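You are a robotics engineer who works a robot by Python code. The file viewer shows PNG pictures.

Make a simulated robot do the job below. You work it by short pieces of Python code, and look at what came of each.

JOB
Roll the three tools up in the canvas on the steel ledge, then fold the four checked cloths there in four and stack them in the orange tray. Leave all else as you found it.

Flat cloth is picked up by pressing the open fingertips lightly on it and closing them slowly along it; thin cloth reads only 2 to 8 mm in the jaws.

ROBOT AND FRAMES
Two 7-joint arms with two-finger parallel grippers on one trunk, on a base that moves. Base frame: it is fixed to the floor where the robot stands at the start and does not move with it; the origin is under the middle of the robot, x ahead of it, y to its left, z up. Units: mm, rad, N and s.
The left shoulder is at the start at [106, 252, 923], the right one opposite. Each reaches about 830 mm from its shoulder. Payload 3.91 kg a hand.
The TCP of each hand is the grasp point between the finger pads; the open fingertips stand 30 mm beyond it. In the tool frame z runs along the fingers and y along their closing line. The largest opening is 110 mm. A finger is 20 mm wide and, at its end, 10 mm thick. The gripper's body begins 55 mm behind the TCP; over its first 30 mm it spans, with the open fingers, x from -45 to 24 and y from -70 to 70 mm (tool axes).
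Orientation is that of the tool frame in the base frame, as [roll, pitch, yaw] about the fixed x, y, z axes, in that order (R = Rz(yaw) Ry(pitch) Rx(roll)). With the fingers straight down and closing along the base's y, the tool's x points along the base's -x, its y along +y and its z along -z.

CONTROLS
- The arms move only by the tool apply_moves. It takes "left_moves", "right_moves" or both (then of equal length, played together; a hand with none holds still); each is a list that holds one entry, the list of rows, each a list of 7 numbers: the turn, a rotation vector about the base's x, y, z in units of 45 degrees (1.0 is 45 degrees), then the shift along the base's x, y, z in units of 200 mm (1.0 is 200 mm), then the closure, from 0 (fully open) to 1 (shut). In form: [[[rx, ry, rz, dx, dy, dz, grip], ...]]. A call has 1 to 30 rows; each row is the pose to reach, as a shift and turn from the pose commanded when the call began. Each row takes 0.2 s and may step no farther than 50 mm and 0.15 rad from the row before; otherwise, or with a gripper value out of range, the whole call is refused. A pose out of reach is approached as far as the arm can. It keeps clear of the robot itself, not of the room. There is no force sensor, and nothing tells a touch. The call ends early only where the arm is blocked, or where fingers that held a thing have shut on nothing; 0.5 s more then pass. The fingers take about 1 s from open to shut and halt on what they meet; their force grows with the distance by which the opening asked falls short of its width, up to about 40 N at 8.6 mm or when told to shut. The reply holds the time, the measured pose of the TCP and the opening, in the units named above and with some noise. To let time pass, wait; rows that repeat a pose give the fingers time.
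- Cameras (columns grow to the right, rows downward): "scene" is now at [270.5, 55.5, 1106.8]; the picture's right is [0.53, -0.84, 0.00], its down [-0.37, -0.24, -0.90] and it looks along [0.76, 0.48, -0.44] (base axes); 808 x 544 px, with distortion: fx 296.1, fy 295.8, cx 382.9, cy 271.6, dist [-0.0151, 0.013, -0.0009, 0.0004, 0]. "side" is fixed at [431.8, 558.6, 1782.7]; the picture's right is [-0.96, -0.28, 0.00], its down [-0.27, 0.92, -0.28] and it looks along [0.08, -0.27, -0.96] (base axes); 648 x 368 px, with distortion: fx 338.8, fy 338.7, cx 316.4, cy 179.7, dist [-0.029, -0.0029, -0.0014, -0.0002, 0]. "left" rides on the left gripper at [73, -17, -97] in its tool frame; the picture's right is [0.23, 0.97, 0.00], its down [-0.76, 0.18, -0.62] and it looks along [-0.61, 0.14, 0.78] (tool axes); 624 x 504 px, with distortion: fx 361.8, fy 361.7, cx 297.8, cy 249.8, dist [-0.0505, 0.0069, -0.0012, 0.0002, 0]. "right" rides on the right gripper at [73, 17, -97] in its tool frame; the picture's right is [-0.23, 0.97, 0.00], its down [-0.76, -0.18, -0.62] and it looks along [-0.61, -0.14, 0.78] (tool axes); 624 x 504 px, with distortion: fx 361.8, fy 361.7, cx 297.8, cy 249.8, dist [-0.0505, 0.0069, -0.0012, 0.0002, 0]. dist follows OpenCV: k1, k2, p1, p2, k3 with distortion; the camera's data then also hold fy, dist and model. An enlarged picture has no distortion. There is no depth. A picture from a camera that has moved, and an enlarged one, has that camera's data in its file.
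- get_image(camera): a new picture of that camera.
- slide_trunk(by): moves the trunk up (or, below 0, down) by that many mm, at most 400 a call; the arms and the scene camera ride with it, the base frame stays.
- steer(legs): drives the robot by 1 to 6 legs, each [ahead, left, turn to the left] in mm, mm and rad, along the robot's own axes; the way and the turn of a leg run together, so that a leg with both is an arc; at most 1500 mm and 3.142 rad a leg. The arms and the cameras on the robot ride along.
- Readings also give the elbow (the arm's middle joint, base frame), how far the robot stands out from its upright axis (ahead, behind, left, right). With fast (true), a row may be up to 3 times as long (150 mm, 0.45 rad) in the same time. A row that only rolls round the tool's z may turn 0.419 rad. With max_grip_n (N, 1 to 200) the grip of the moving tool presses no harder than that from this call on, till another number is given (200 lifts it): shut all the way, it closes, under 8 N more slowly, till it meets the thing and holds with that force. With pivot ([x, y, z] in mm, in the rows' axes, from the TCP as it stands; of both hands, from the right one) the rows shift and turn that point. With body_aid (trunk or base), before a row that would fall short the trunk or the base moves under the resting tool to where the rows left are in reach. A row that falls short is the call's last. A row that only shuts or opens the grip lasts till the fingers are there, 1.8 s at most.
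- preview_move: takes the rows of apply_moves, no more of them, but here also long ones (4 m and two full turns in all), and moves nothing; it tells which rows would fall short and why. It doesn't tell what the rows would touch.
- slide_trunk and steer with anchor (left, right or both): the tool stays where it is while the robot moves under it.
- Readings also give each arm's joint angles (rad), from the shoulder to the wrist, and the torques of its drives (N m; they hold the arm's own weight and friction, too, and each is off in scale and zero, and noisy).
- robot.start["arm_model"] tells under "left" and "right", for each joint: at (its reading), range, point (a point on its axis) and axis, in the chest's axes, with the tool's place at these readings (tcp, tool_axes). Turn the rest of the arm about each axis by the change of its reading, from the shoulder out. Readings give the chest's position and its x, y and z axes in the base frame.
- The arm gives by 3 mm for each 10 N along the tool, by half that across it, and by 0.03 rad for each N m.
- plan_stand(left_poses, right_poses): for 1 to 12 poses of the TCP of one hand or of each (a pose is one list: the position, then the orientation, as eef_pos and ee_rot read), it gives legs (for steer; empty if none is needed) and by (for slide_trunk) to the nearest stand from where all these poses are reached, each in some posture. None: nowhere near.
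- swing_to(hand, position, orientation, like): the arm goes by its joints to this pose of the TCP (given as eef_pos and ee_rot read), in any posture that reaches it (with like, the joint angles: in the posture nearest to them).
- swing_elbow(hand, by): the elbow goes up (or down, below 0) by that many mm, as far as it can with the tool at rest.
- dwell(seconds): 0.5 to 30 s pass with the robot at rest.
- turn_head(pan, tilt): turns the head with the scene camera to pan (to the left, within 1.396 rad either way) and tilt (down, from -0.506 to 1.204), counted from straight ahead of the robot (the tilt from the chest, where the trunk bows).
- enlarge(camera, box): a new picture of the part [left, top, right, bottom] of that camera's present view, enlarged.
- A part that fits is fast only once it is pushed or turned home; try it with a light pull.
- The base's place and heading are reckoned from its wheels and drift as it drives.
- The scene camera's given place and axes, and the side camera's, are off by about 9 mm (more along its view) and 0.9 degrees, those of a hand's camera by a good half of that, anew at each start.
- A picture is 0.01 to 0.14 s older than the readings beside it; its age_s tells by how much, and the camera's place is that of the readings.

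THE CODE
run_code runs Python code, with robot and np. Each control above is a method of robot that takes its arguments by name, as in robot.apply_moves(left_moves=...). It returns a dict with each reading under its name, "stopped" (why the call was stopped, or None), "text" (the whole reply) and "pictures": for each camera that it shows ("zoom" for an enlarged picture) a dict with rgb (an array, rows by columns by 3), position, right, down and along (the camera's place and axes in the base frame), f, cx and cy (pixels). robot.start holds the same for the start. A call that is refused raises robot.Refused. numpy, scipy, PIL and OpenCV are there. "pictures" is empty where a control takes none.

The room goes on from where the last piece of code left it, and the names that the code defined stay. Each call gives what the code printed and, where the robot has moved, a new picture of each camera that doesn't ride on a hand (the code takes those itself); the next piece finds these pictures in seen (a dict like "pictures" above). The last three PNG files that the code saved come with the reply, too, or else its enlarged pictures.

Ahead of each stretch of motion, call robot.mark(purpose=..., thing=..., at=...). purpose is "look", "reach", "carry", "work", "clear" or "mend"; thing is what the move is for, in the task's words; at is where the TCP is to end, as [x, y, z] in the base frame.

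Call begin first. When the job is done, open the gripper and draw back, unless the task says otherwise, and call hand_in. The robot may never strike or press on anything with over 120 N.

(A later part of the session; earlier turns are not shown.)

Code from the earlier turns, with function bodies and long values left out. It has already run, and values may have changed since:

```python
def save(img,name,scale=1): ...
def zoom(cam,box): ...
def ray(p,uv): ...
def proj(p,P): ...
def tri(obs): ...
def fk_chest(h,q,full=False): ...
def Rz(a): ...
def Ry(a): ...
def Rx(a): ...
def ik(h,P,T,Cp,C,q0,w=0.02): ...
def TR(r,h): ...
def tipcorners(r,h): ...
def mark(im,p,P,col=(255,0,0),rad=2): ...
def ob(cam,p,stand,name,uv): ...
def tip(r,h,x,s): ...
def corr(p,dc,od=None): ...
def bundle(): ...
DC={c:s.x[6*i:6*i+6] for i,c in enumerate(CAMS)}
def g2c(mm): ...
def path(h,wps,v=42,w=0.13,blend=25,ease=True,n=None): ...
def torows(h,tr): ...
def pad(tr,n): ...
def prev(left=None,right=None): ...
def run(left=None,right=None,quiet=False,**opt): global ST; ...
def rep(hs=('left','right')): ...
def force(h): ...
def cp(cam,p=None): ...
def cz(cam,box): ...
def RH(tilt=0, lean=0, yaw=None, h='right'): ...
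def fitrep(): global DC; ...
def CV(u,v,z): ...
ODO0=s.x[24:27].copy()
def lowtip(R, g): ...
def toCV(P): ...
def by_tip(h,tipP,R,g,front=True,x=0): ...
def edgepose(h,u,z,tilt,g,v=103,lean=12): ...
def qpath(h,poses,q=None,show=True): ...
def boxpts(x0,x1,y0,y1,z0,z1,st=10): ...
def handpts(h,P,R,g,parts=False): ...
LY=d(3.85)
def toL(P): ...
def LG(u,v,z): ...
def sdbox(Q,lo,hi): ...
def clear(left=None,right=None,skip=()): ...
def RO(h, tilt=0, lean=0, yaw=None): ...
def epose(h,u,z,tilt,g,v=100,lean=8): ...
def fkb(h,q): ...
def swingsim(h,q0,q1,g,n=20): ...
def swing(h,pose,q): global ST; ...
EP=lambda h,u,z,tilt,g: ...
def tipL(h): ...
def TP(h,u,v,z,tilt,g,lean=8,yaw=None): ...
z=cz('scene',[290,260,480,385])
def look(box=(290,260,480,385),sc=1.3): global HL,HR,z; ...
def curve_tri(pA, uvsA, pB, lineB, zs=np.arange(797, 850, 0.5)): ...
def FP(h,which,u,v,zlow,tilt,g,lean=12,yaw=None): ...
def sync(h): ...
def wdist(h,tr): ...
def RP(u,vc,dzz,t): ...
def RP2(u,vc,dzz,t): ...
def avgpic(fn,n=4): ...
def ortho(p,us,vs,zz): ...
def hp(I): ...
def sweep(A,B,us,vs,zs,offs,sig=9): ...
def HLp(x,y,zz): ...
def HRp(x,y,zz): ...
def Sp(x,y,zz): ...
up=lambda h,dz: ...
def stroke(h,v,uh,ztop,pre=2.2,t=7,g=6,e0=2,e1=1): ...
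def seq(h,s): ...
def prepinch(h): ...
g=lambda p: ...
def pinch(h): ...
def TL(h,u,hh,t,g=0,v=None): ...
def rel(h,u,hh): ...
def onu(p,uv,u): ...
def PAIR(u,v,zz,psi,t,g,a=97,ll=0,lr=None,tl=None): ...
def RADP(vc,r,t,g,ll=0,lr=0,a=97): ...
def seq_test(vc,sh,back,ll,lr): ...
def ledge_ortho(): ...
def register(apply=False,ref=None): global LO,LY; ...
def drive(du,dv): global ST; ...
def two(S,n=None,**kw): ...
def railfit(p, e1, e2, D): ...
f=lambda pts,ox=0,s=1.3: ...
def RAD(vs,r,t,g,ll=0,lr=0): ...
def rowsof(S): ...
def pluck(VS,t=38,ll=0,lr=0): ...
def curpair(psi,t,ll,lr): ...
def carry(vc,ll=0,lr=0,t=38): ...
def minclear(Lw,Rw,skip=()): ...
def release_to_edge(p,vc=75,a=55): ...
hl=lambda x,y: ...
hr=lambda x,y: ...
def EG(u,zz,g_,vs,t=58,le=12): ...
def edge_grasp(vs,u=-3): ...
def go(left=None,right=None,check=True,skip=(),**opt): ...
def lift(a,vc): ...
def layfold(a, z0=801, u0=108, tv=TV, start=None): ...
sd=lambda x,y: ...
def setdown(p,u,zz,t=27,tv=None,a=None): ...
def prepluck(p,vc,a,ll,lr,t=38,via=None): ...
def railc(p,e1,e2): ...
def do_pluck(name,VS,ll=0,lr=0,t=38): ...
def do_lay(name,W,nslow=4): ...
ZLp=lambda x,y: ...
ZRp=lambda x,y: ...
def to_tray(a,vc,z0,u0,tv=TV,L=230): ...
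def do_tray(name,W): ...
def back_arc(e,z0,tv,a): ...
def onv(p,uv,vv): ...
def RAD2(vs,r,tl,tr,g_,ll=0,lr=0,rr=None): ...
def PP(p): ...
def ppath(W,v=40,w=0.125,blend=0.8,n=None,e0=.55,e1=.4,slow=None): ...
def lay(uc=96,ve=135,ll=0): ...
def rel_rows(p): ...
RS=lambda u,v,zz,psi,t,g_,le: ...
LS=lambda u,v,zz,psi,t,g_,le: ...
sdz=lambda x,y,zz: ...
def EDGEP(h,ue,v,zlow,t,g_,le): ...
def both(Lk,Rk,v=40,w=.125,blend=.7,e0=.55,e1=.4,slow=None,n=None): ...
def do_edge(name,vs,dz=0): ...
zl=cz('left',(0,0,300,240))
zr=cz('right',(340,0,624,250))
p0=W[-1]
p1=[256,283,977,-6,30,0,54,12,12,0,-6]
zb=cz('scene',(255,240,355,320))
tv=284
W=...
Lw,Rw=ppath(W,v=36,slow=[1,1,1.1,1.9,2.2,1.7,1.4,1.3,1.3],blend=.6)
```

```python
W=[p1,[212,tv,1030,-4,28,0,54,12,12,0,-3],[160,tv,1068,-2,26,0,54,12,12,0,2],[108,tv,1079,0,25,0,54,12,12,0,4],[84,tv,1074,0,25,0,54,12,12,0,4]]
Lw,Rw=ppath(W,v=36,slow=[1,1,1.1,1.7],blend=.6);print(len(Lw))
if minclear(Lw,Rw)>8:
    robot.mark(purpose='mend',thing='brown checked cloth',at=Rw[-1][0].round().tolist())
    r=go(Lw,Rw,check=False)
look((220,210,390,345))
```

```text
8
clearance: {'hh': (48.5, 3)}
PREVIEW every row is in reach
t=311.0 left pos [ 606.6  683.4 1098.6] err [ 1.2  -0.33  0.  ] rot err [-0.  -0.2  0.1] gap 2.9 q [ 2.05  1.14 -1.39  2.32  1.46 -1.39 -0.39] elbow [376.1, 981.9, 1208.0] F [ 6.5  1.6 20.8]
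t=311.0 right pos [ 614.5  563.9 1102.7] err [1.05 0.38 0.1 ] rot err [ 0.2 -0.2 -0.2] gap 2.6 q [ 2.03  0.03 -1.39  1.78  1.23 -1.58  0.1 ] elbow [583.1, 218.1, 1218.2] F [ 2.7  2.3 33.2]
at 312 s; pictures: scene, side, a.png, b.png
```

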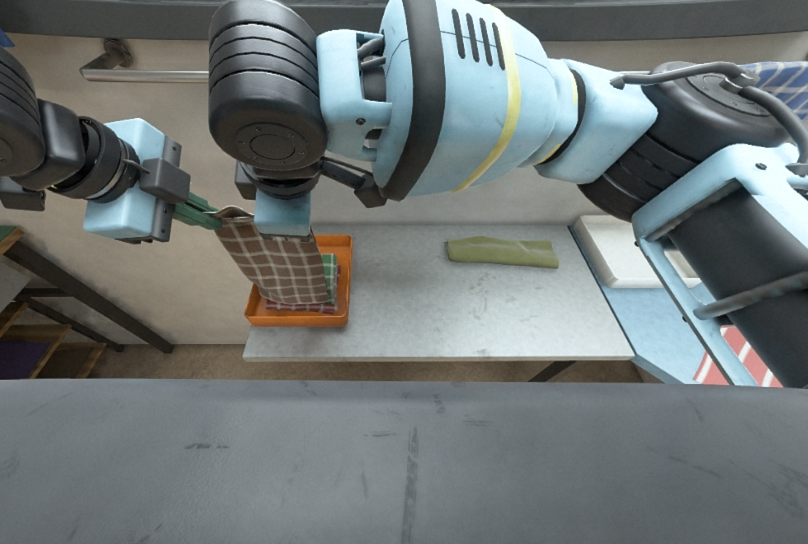

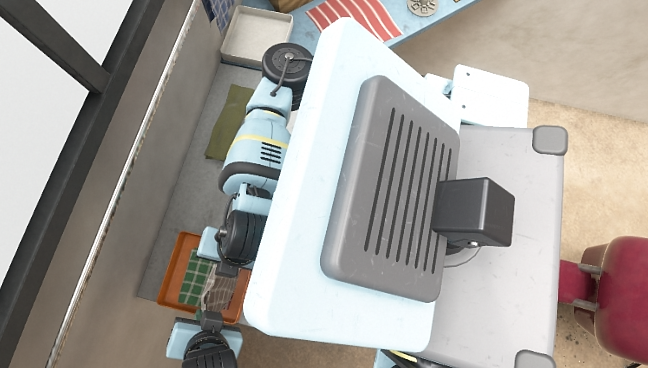

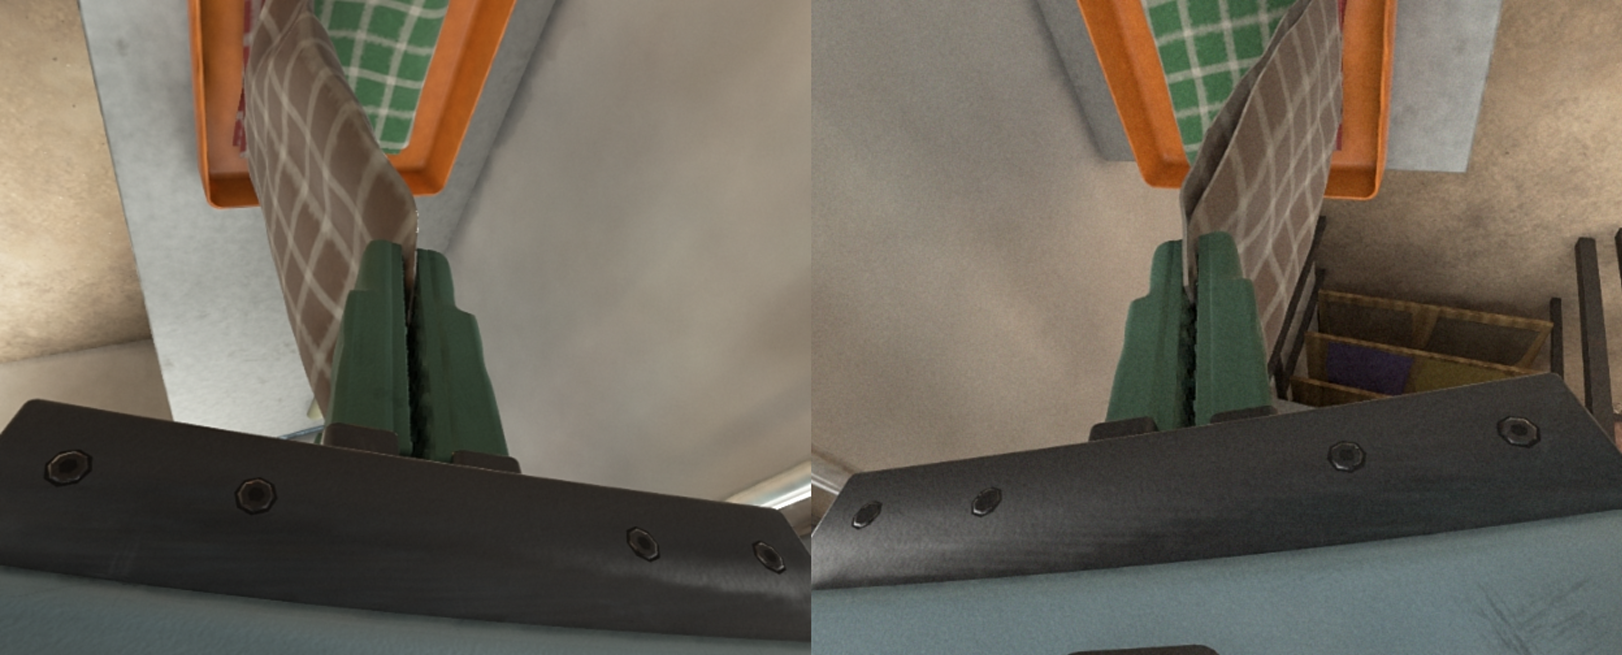

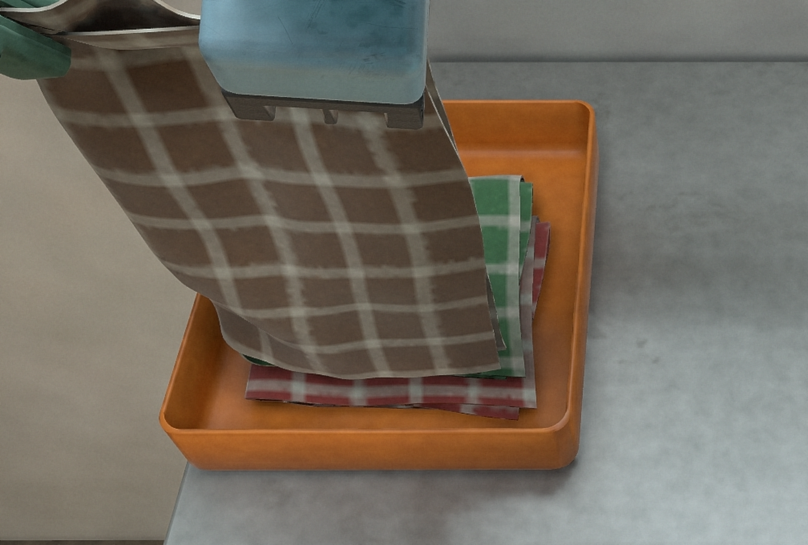

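```python
for nm,uv in (('R inner',(500,367)),('R outer',(505,348)),('mid',(340,378)),('left',(222,338))): print(nm,[Sp(*uv,zz) for zz in (845,855)])
zb=cz('scene',(255,260,345,320));save(g(zb),'e.png',1.2)
zs=corr(zoom('side',(170,230,260,330)),DC['side'],ODO0);save(zs['rgb'],'d.png',1.6)
```

```text
R inner [array([ 96., 217., 845.]), array([ 90., 215., 855.])]
R outer [array([107., 216., 845.]), array([100., 214., 855.])]
mid [array([ 90., 295., 845.]), array([ 84., 291., 855.])]
left [array([113., 359., 845.]), array([107., 354., 855.])]
at 312 s; pictures: e.png, d.png
```

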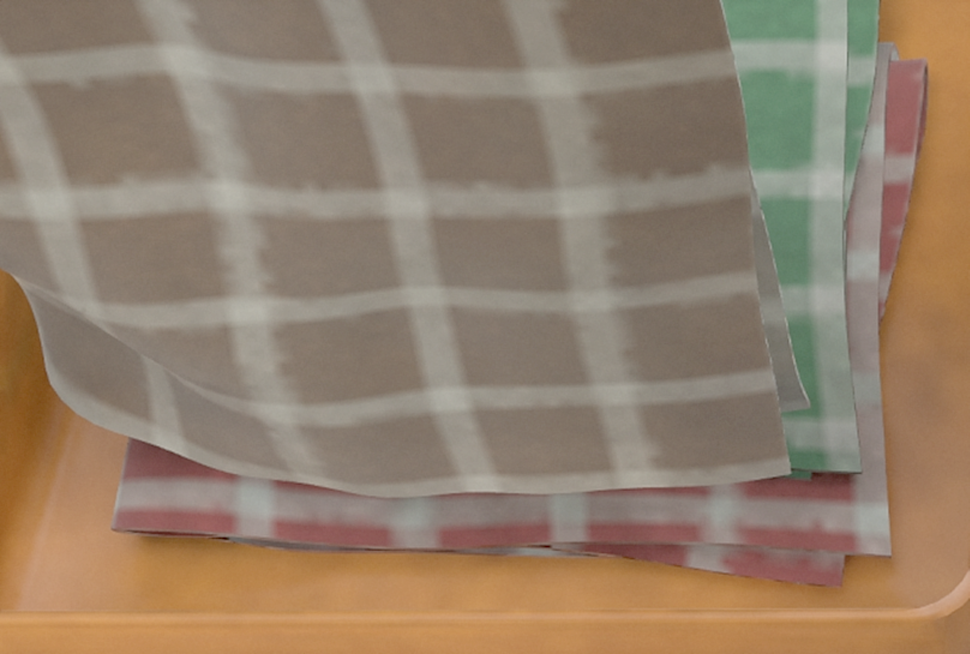

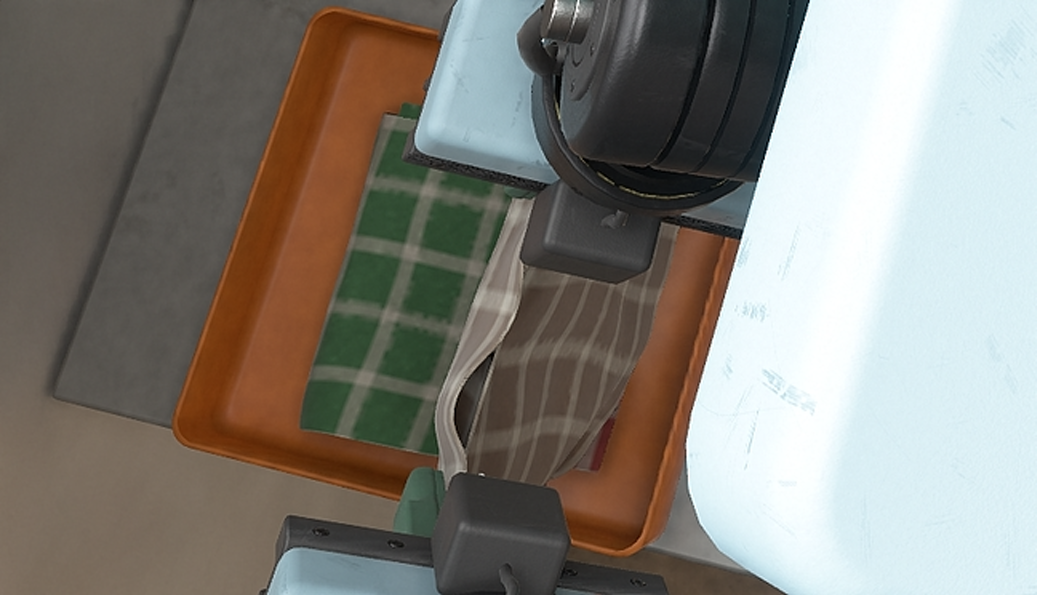

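```python
p0=W[-1]
W=[p0,[77,tv,1052,0,25,0,54,12,12,0,2],[96,tv,1035,-1,26,0,54,12,12,0,0],[146,tv,1012,-3,28,0,54,12,12,0,-3],[191,tv,989,-6,29,0,54,12,12,0,-5],[217,tv,972,-7,30,0,54,12,12,0,-6]]
Lw,Rw=ppath(W,v=36,slow=[2.2,1.7,1.4,1.3,1.3],blend=.6);print(len(Lw))
if minclear(Lw,Rw)>8:
    robot.mark(purpose='carry',thing='brown checked cloth',at=Rw[-1][0].round().tolist())
    r=go(Lw,Rw,check=False)
look((220,210,390,345))
zb=cz('scene',(255,240,355,320));save(g(zb),'e.png',1.2)
```

```text
10
clearance: {'hh': (48.4, 2)}
PREVIEW every row is in reach
t=314.7 left pos [ 743.8  693.6 1000. ] err [ 0.62 -0.7  -0.41] rot err [ 0.3 -0.1  0.3] gap 2.9 q [ 1.83  0.95 -1.49  1.86  1.26 -1.06 -0.76] elbow [428.0, 949.0, 1162.0] F [ 4.2  5.4 22.3]
t=314.7 right pos [737.4 574.2 995.1] err [0.87 0.19 0.69] rot err [-0.2  0.   0.1] gap 2.6 q [ 1.88 -0.03 -1.57  1.39  0.99 -1.33 -0.04] elbow [580.9, 237.9, 1162.0] F [ 1.  -4.1 34.7]
at 315 s; pictures: scene, side, a.png, b.png, e.png
```

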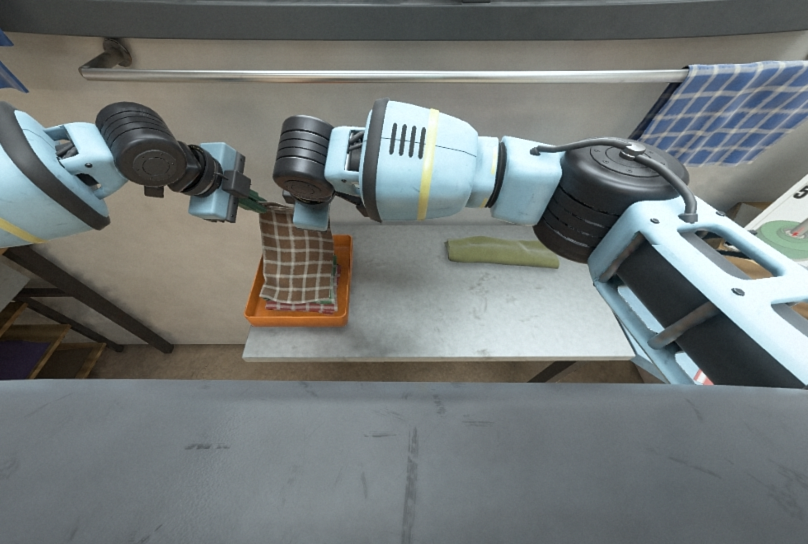

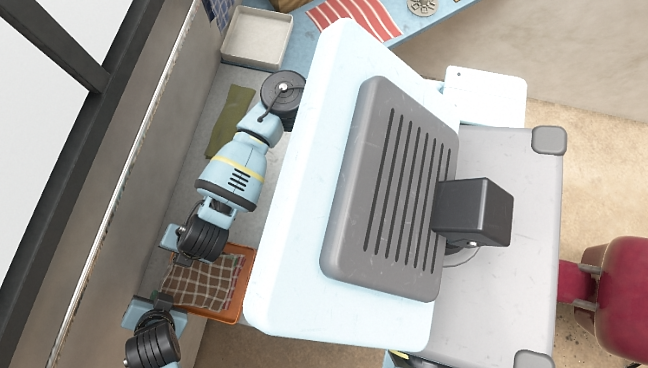

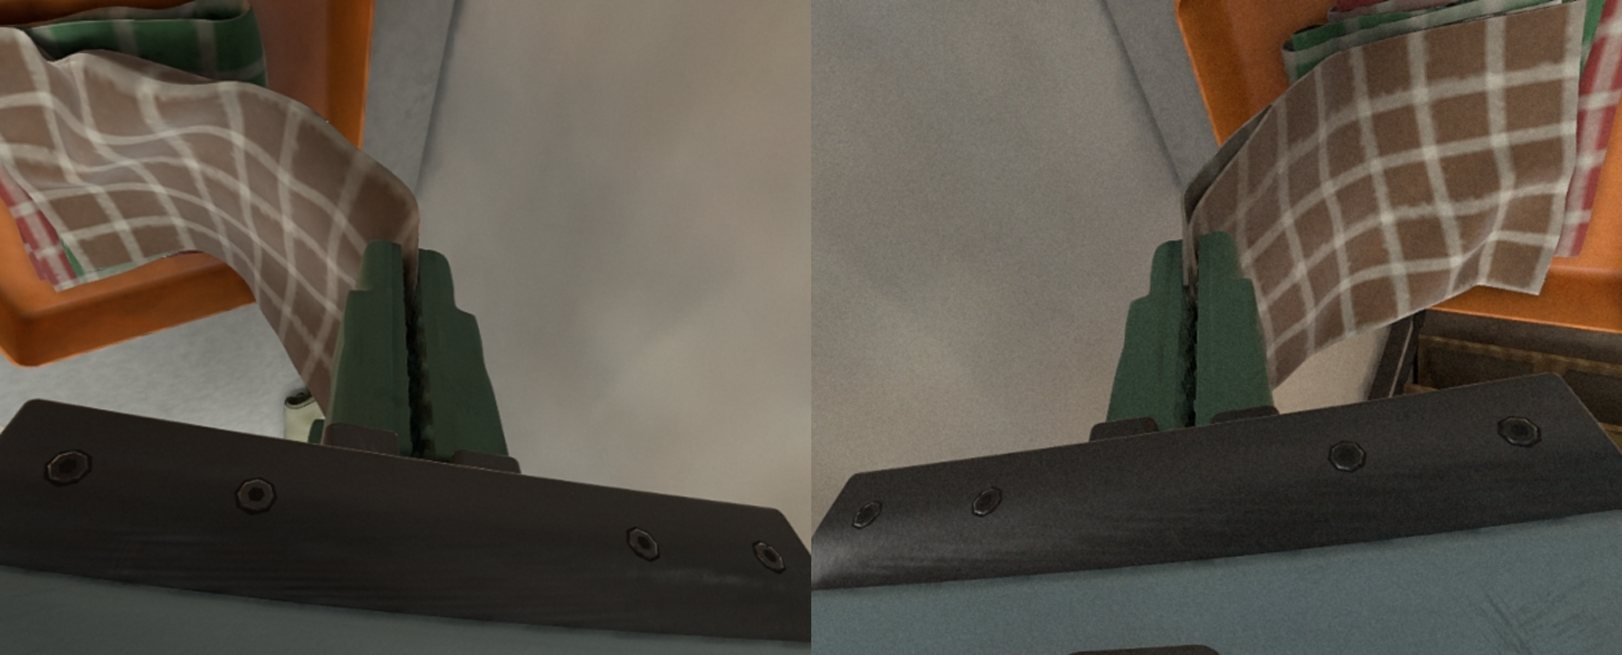

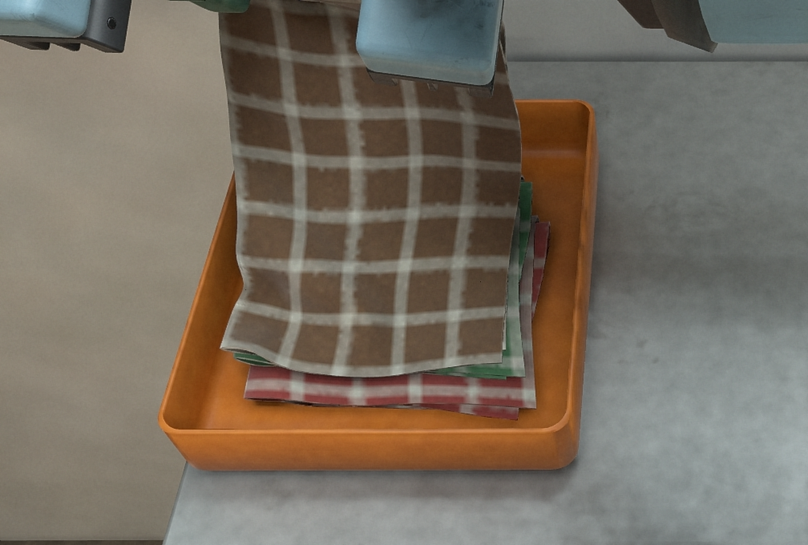

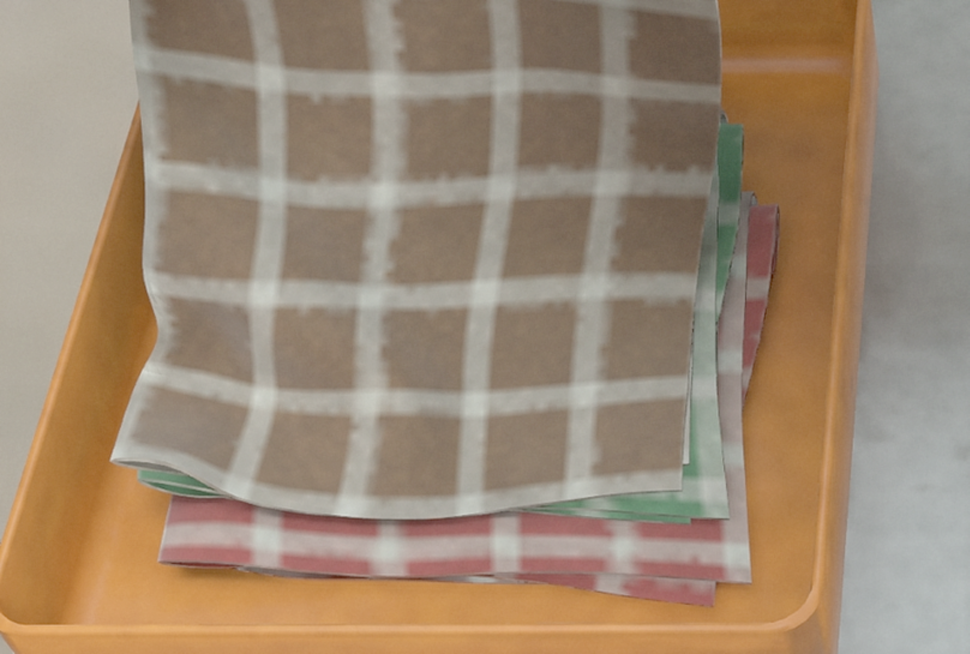

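```python
for nm,a_,b_,c_ in (('L corner',None,(1539,293),(221,348)),('R inner',(82,277),(1584,1),(500,362)),('R outer',(103,276),None,(506,348))):
    o=([hl(*a_)] if a_ else [])+([hr(*b_)] if b_ else [])+([(z,c_)] if c_ else [])
    x,e=tri(o);print(nm,toL(x)[0].round(1),np.round(e,1))
p0=W[-1]
W=[p0,[213,tv+1,960,-5,30,0,54,12,12,0,-6],[186,tv+2,946,-4,31,0,54,12,12,0,-6],[159,tv+3,921,-4,32,0,54,12,12,0,-7],[141,tv+4,890,-4,32,0,54,12,12,0,-9]]
Lw,Rw=ppath(W,v=26,blend=.7);print(len(Lw))
if minclear(Lw,Rw)>8:
    robot.mark(purpose='work',thing='brown checked cloth',at=Rw[-1][0].round().tolist())
    r=go(Lw,Rw,check=False)
look((220,210,390,345))
zl=cz('left',(150,0,450,280));zr=cz('right',(150,0,450,280));save(np.hstack([g(zl),g(zr)]),'e.png',1.3)
```

```text
L corner [111.6 360.7 838.3] [0.2 0.2]
R inner [114.5 221.5 822.9] [2.2 3.7 2.3]
R outer [121.8 218.5 823.4] [1.8 1.8]
6
clearance: {'hh': (48.8, 0)}
PREVIEW every row is in reach
t=317.2 left pos [664. 692. 919.] err [ 0.97 -0.54 -0.39] rot err [0.2 0.3 0.4] gap 2.9 q [ 1.65  1.09 -1.59  2.14  0.89 -0.97 -0.44] elbow [384.0, 972.9, 1133.1] F [ 1.6  6.7 22.4]
t=317.2 right pos [663.3 571.9 911.4] err [ 0.62 -0.16  1.01] rot err [ 0.  -0.   0.1] gap 2.6 q [ 1.75  0.   -1.72  1.62  0.77 -1.32  0.19] elbow [575.9, 227.3, 1116.2] F [ 2.9 -3.9 33.9]
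at 317 s; pictures: scene, side, a.png, b.png, e.png
```

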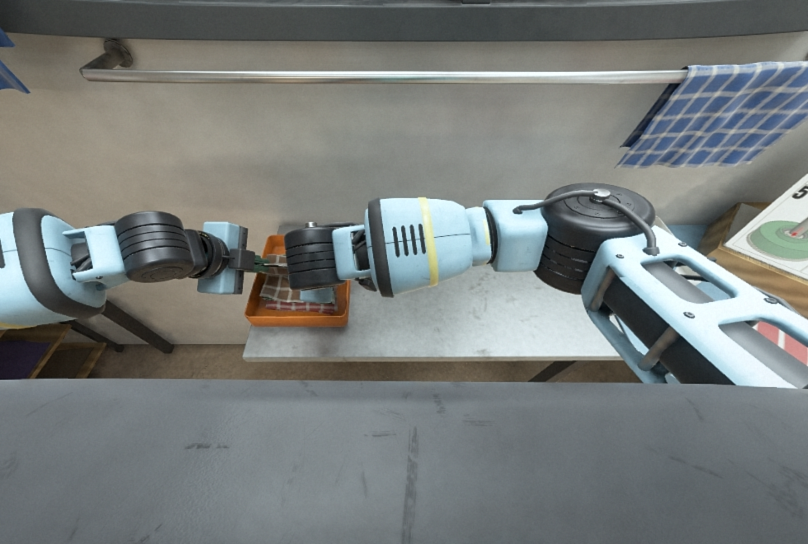

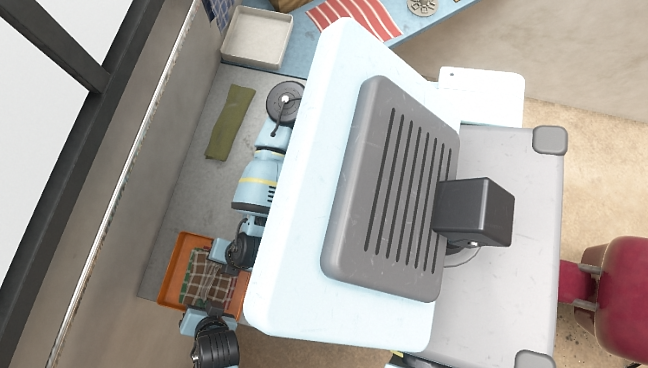

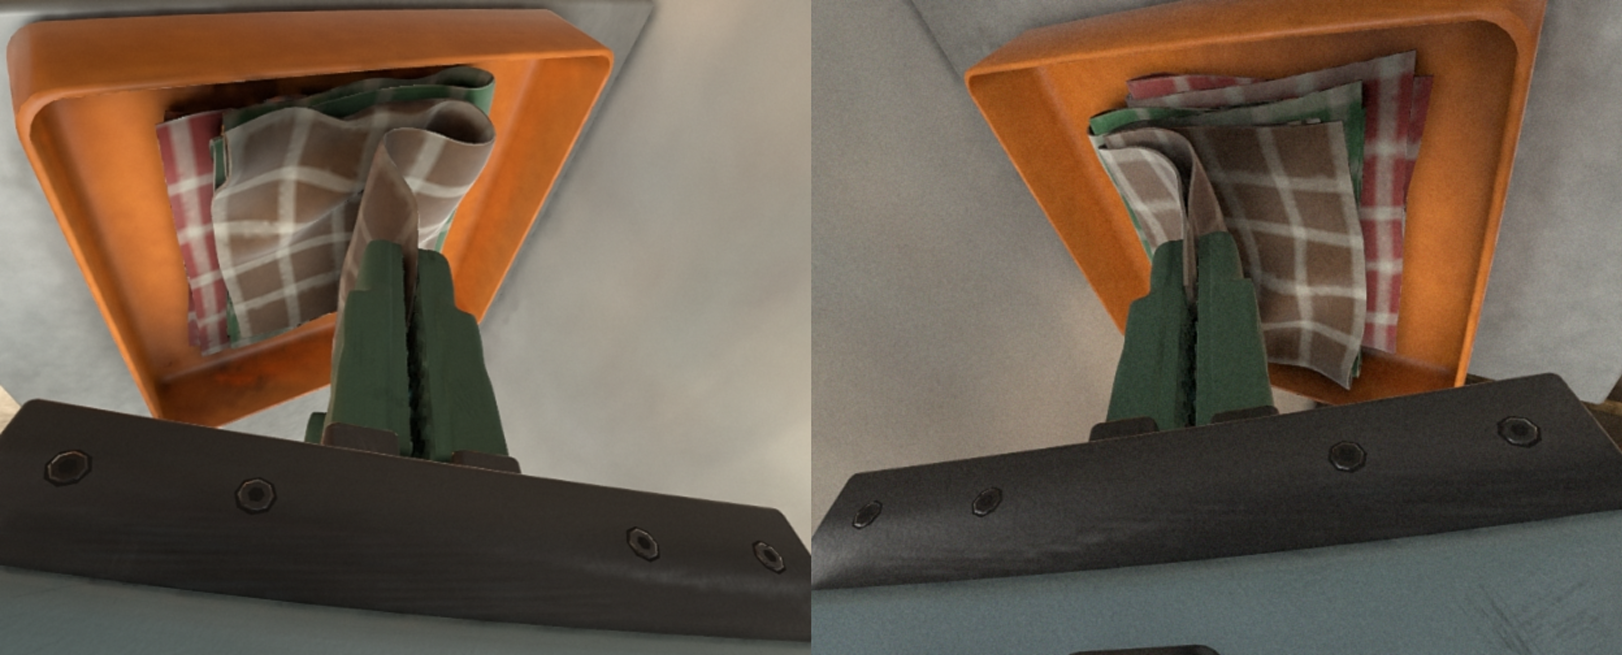

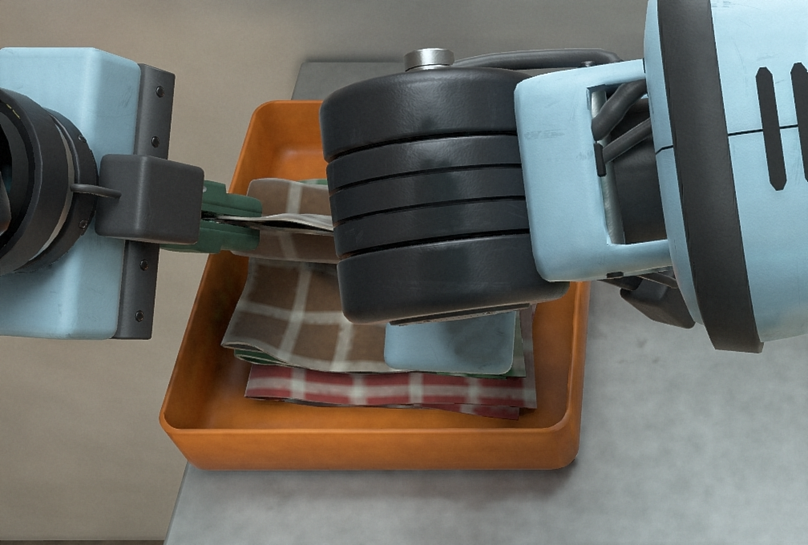

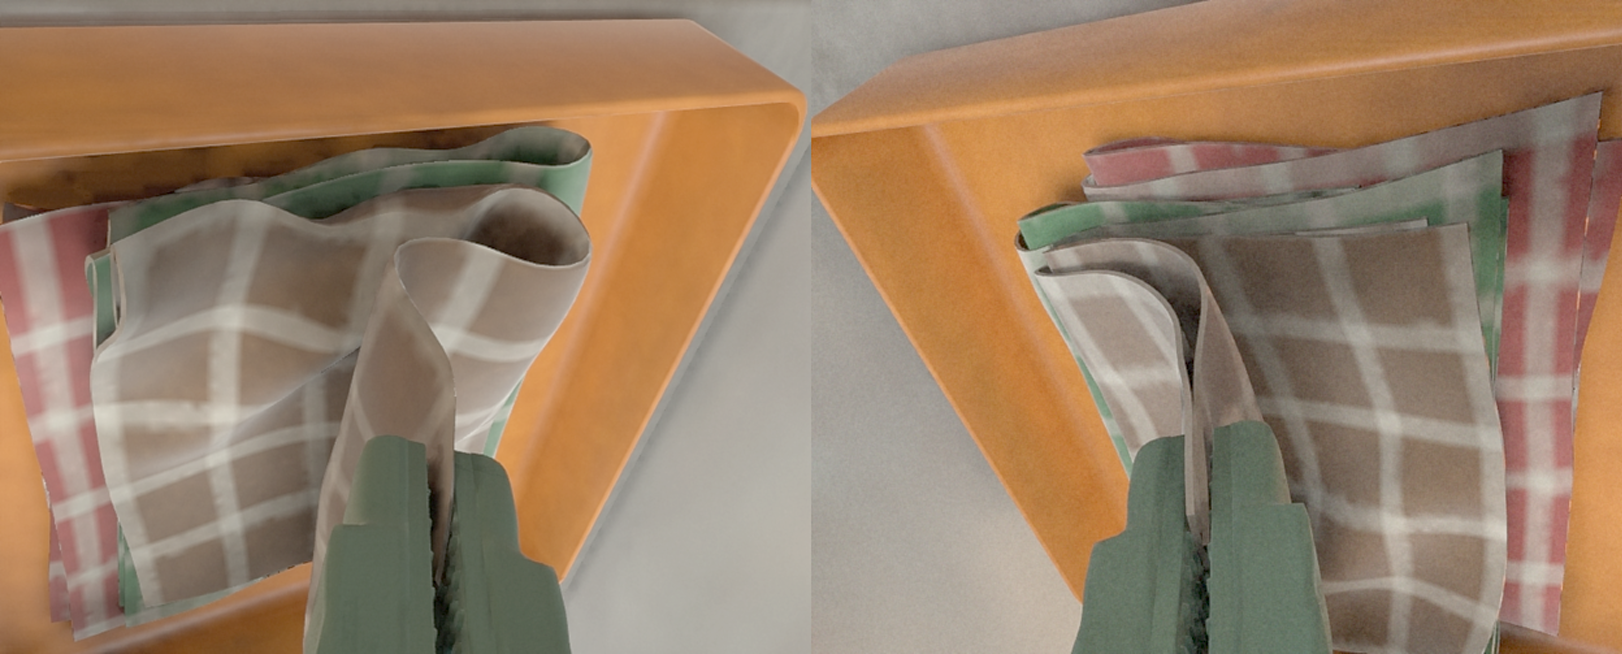

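```python
def onv(p,uv,v):
    o=np.array(p['position']);dd=np.array(ray(p,uv)).reshape(-1)[-3:]
    n=np.array([-np.sin(LY),np.cos(LY),0]);t=(v-(o-LG(0,0,0))@n)/(dd@n);return toL(o+t*dd)[0]
zl=cz('left',(170,30,400,215));zr=cz('right',(200,40,430,225));save(g(zl),'c.png',2);save(g(zr),'d.png',2)
zs=corr(zoom('side',(170,230,260,330)),DC['side'],ODO0);save(zs['rgb'],'e.png',1.6)
```

```text
at 317 s; pictures: c.png, d.png, e.png
```

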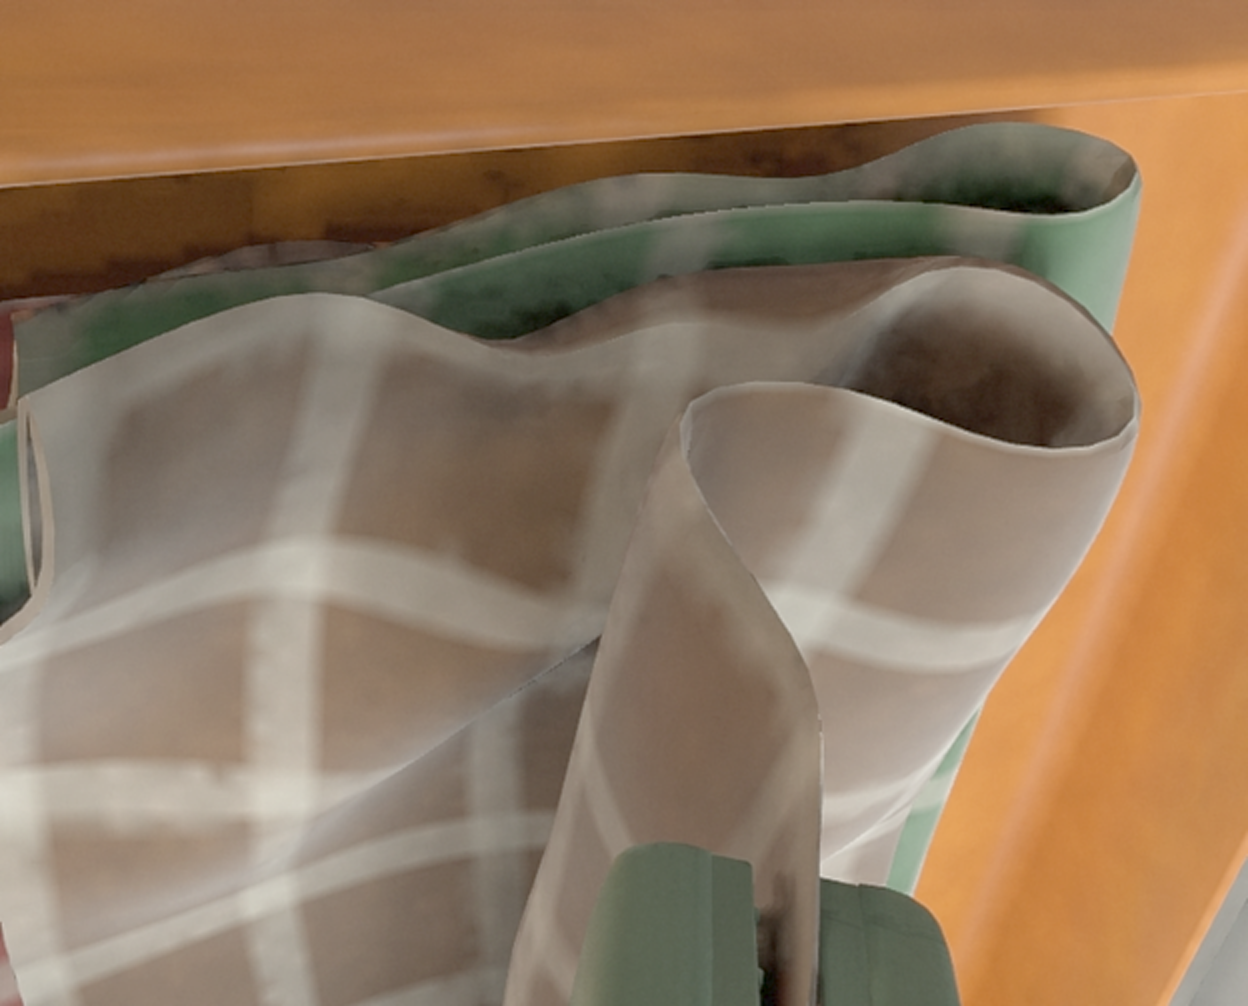

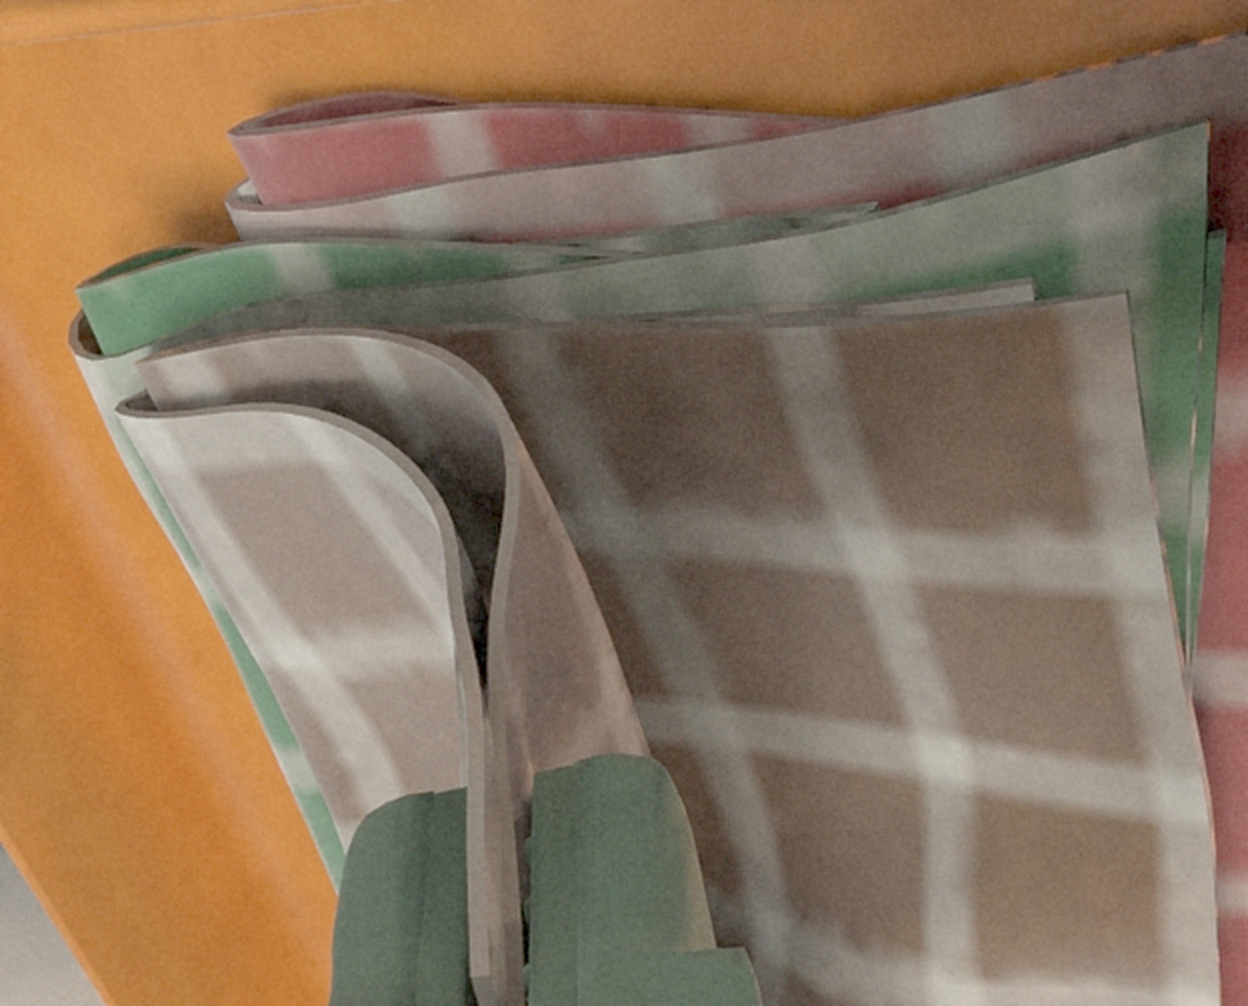

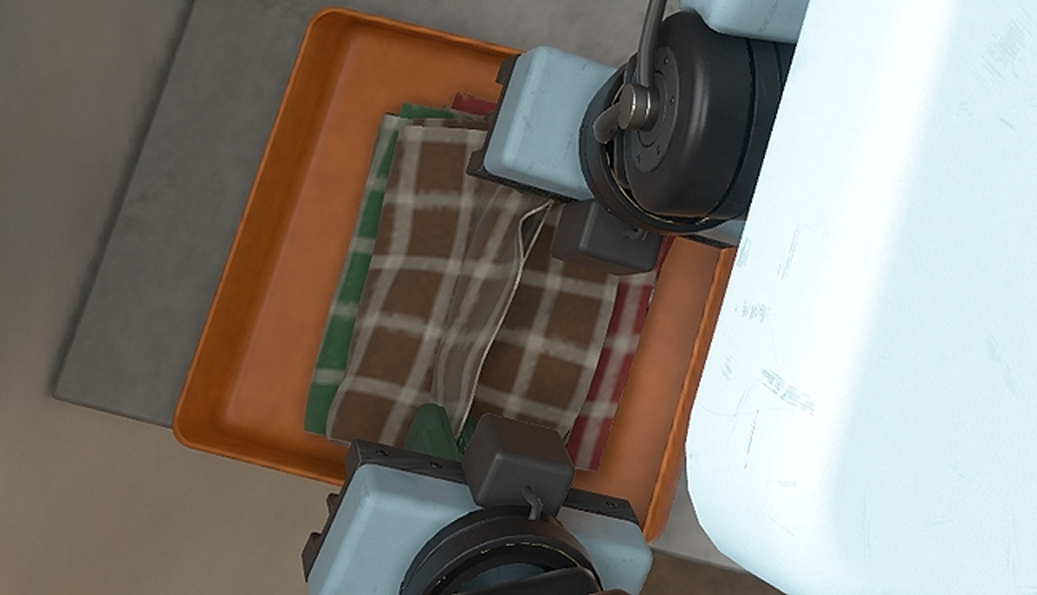

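```python
h2=lambda p:(p[0]/2,p[1]/2)
def trace(cam,pts,v):
    Q=np.array([onv(cam,h2(p),v) for p in pts]);s=np.r_[0,np.cumsum(np.linalg.norm(np.diff(Q,axis=0),axis=1))]
    for q,s_ in zip(Q,s): print('  ',q.round(0),round(s_))
for v in (219,223):
    print('R bottom',v);trace(zr,[(1127,293),(1090,297),(800,325),(515,330)],v)
    print('R outer top',v);trace(zr,[(118,408),(165,415),(250,408),(320,418),(400,460),(450,550),(465,700),(470,800),(480,975)],v)
    print('R inner top',v);trace(zr,[(138,360),(185,348),(300,333),(365,337),(450,355),(505,420),(505,560),(495,700),(505,800)],v)
for v in (355,360):
    print('L bottom',v);trace(zl,[(22,398),(360,297),(500,345),(680,290),(950,265),(1060,290),(1140,410),(1060,448),(900,405),(780,383),(690,405),(730,540),(815,690),(820,860)],v)
x,e=tri([(zr,h2((165,415))),(zs,(412/1.6,127/1.6))]);print(toL(x),e)
x,e=tri([(zl,h2((1140,420))),(zs,(329/1.6,437/1.6))]);print(toL(x),e)
print(tipL('left'),tipL('right'))
```

```text
R bottom 219
   [112. 219. 824.] 0
   [115. 219. 825.] 3
   [139. 219. 829.] 27
   [169. 219. 830.] 57
R outer top 219
   [209. 219. 844.] 0
   [202. 219. 845.] 7
   [192. 219. 843.] 18
   [182. 219. 845.] 27
   [169. 219. 851.] 42
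   [156. 219. 863.] 60
   [144. 219. 881.] 81
   [137. 219. 891.] 93
   [127. 219. 906.] 111
R inner top 219
   [213. 219. 835.] 0
   [209. 219. 833.] 5
   [195. 219. 830.] 19
   [186. 219. 831.] 28
   [174. 219. 834.] 41
   [161. 219. 844.] 57
   [150. 219. 864.] 80
   [141. 219. 880.] 98
   [134. 219. 890.] 110
R bottom 223
   [115. 223. 817.] 0
   [118. 223. 818.] 3
   [143. 223. 822.] 29
   [174. 223. 823.] 60
R outer top 223
   [217. 223. 838.] 0
   [209. 223. 839.] 8
   [199. 223. 837.] 18
   [188. 223. 839.] 29
   [174. 223. 845.] 44
   [161. 223. 858.] 63
   [148. 223. 876.] 85
   [141. 223. 887.] 98
   [130. 223. 903.] 117
R inner top 223
   [221. 223. 829.] 0
   [216. 223. 826.] 6
   [202. 223. 823.] 20
   [192. 223. 824.] 30
   [179. 223. 827.] 43
   [166. 223. 838.] 60
   [154. 223. 859.] 83
   [145. 223. 876.] 103
   [138. 223. 886.] 116
L bottom 355
   [112. 355. 832.] 0
   [144. 355. 823.] 33
   [153. 355. 832.] 46
   [173. 355. 827.] 67
   [203. 355. 828.] 97
   [213. 355. 834.] 108
   [208. 355. 854.] 129
   [196. 355. 857.] 141
   [184. 355. 848.] 156
   [175. 355. 843.] 167
   [165. 355. 844.] 177
   [159. 355. 862.] 196
   [156. 355. 880.] 214
   [147. 355. 896.] 233
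L bottom 360
   [110. 360. 840.] 0
   [140. 360. 831.] 31
   [148. 360. 840.] 43
   [168. 360. 835.] 63
   [196. 360. 836.] 92
   [205. 360. 842.] 102
   [200. 360. 860.] 121
   [189. 360. 864.] 133
   [178. 360. 855.] 147
   [169. 360. 850.] 157
   [160. 360. 851.] 167
   [154. 360. 868.] 185
   [152. 360. 885.] 202
   [143. 360. 900.] 219
[[223.62 230.12 827.08]] [1.0344603701599842, 1.0344603701601982]
[[202.38 361.36 862.05]] [3.103637245737123, 3.1036372457369965]
[144.77 341.87 894.5 ] [137.23 234.13 885.5 ]
at 317 s; pictures: none, as the robot has not moved
```

```python
p0=W[-1]
W=[p0,[164,tv+3,922,-4,31,0,54,12,12,0,-7],[198,tv+2,944,-4,30,0,54,12,12,0,-7],[228,tv+1,946,-3,30,0,54,12,12,0,-7],[222,tv+1,943,-3,30,0,54,12,12,0,-7],[198,tv+2,935,-2,31,0,54,12,12,0,-7],[173,tv+3,913,-1,32,0,54,12,12,0,-8],[155,tv+4,885,0,32,0,54,12,12,0,-9]]
Lw,Rw=ppath(W,v=26,blend=.5,slow=[1,1,1.2,2,1.1,1,1]);print(len(Lw))
print([toL(b_[0]+30*b_[1][:,2])[0].round(0)[[0,2]].tolist() for b_ in Rw])
if minclear(Lw,Rw)>8:
    robot.mark(purpose='work',thing='brown checked cloth',at=Rw[-1][0].round().tolist())
    r=go(Lw,Rw,check=False)
zl=cz('left',(150,30,380,215));zr=cz('right',(220,40,450,225));save(g(zl),'c.png',2);save(g(zr),'d.png',2)
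zs=corr(zoom('side',(170,230,260,330)),DC['side'],ODO0);save(zs['rgb'],'e.png',1.6)
```

```text
10
[[145.0, 897.0], [161.0, 918.0], [182.0, 933.0], [204.0, 941.0], [221.0, 941.0], [209.0, 936.0], [189.0, 925.0], [172.0, 907.0], [160.0, 889.0], [155.0, 880.0]]
clearance: {'hh': (48.9, 2)}
PREVIEW every row is in reach
t=319.6 left pos [673.1 692.1 914.9] err [ 0.27 -0.16  0.51] rot err [-0.   0.1  0.1] gap 2.9 q [ 1.65  1.06 -1.58  2.12  0.85 -0.99 -0.37] elbow [392.1, 969.0, 1127.9] F [ 1.8  7.4 22.2]
t=319.6 right pos [681.3 572.2 906.7] err [0.41 0.15 1.31] rot err [ 0.2 -0.1 -0.2] gap 2.6 q [ 1.74  0.02 -1.71  1.58  0.78 -1.25  0.08] elbow [575.9, 221.0, 1112.0] F [ 2.8 -2.9 33.1]
at 320 s; pictures: scene, side, c.png, d.png, e.png
```

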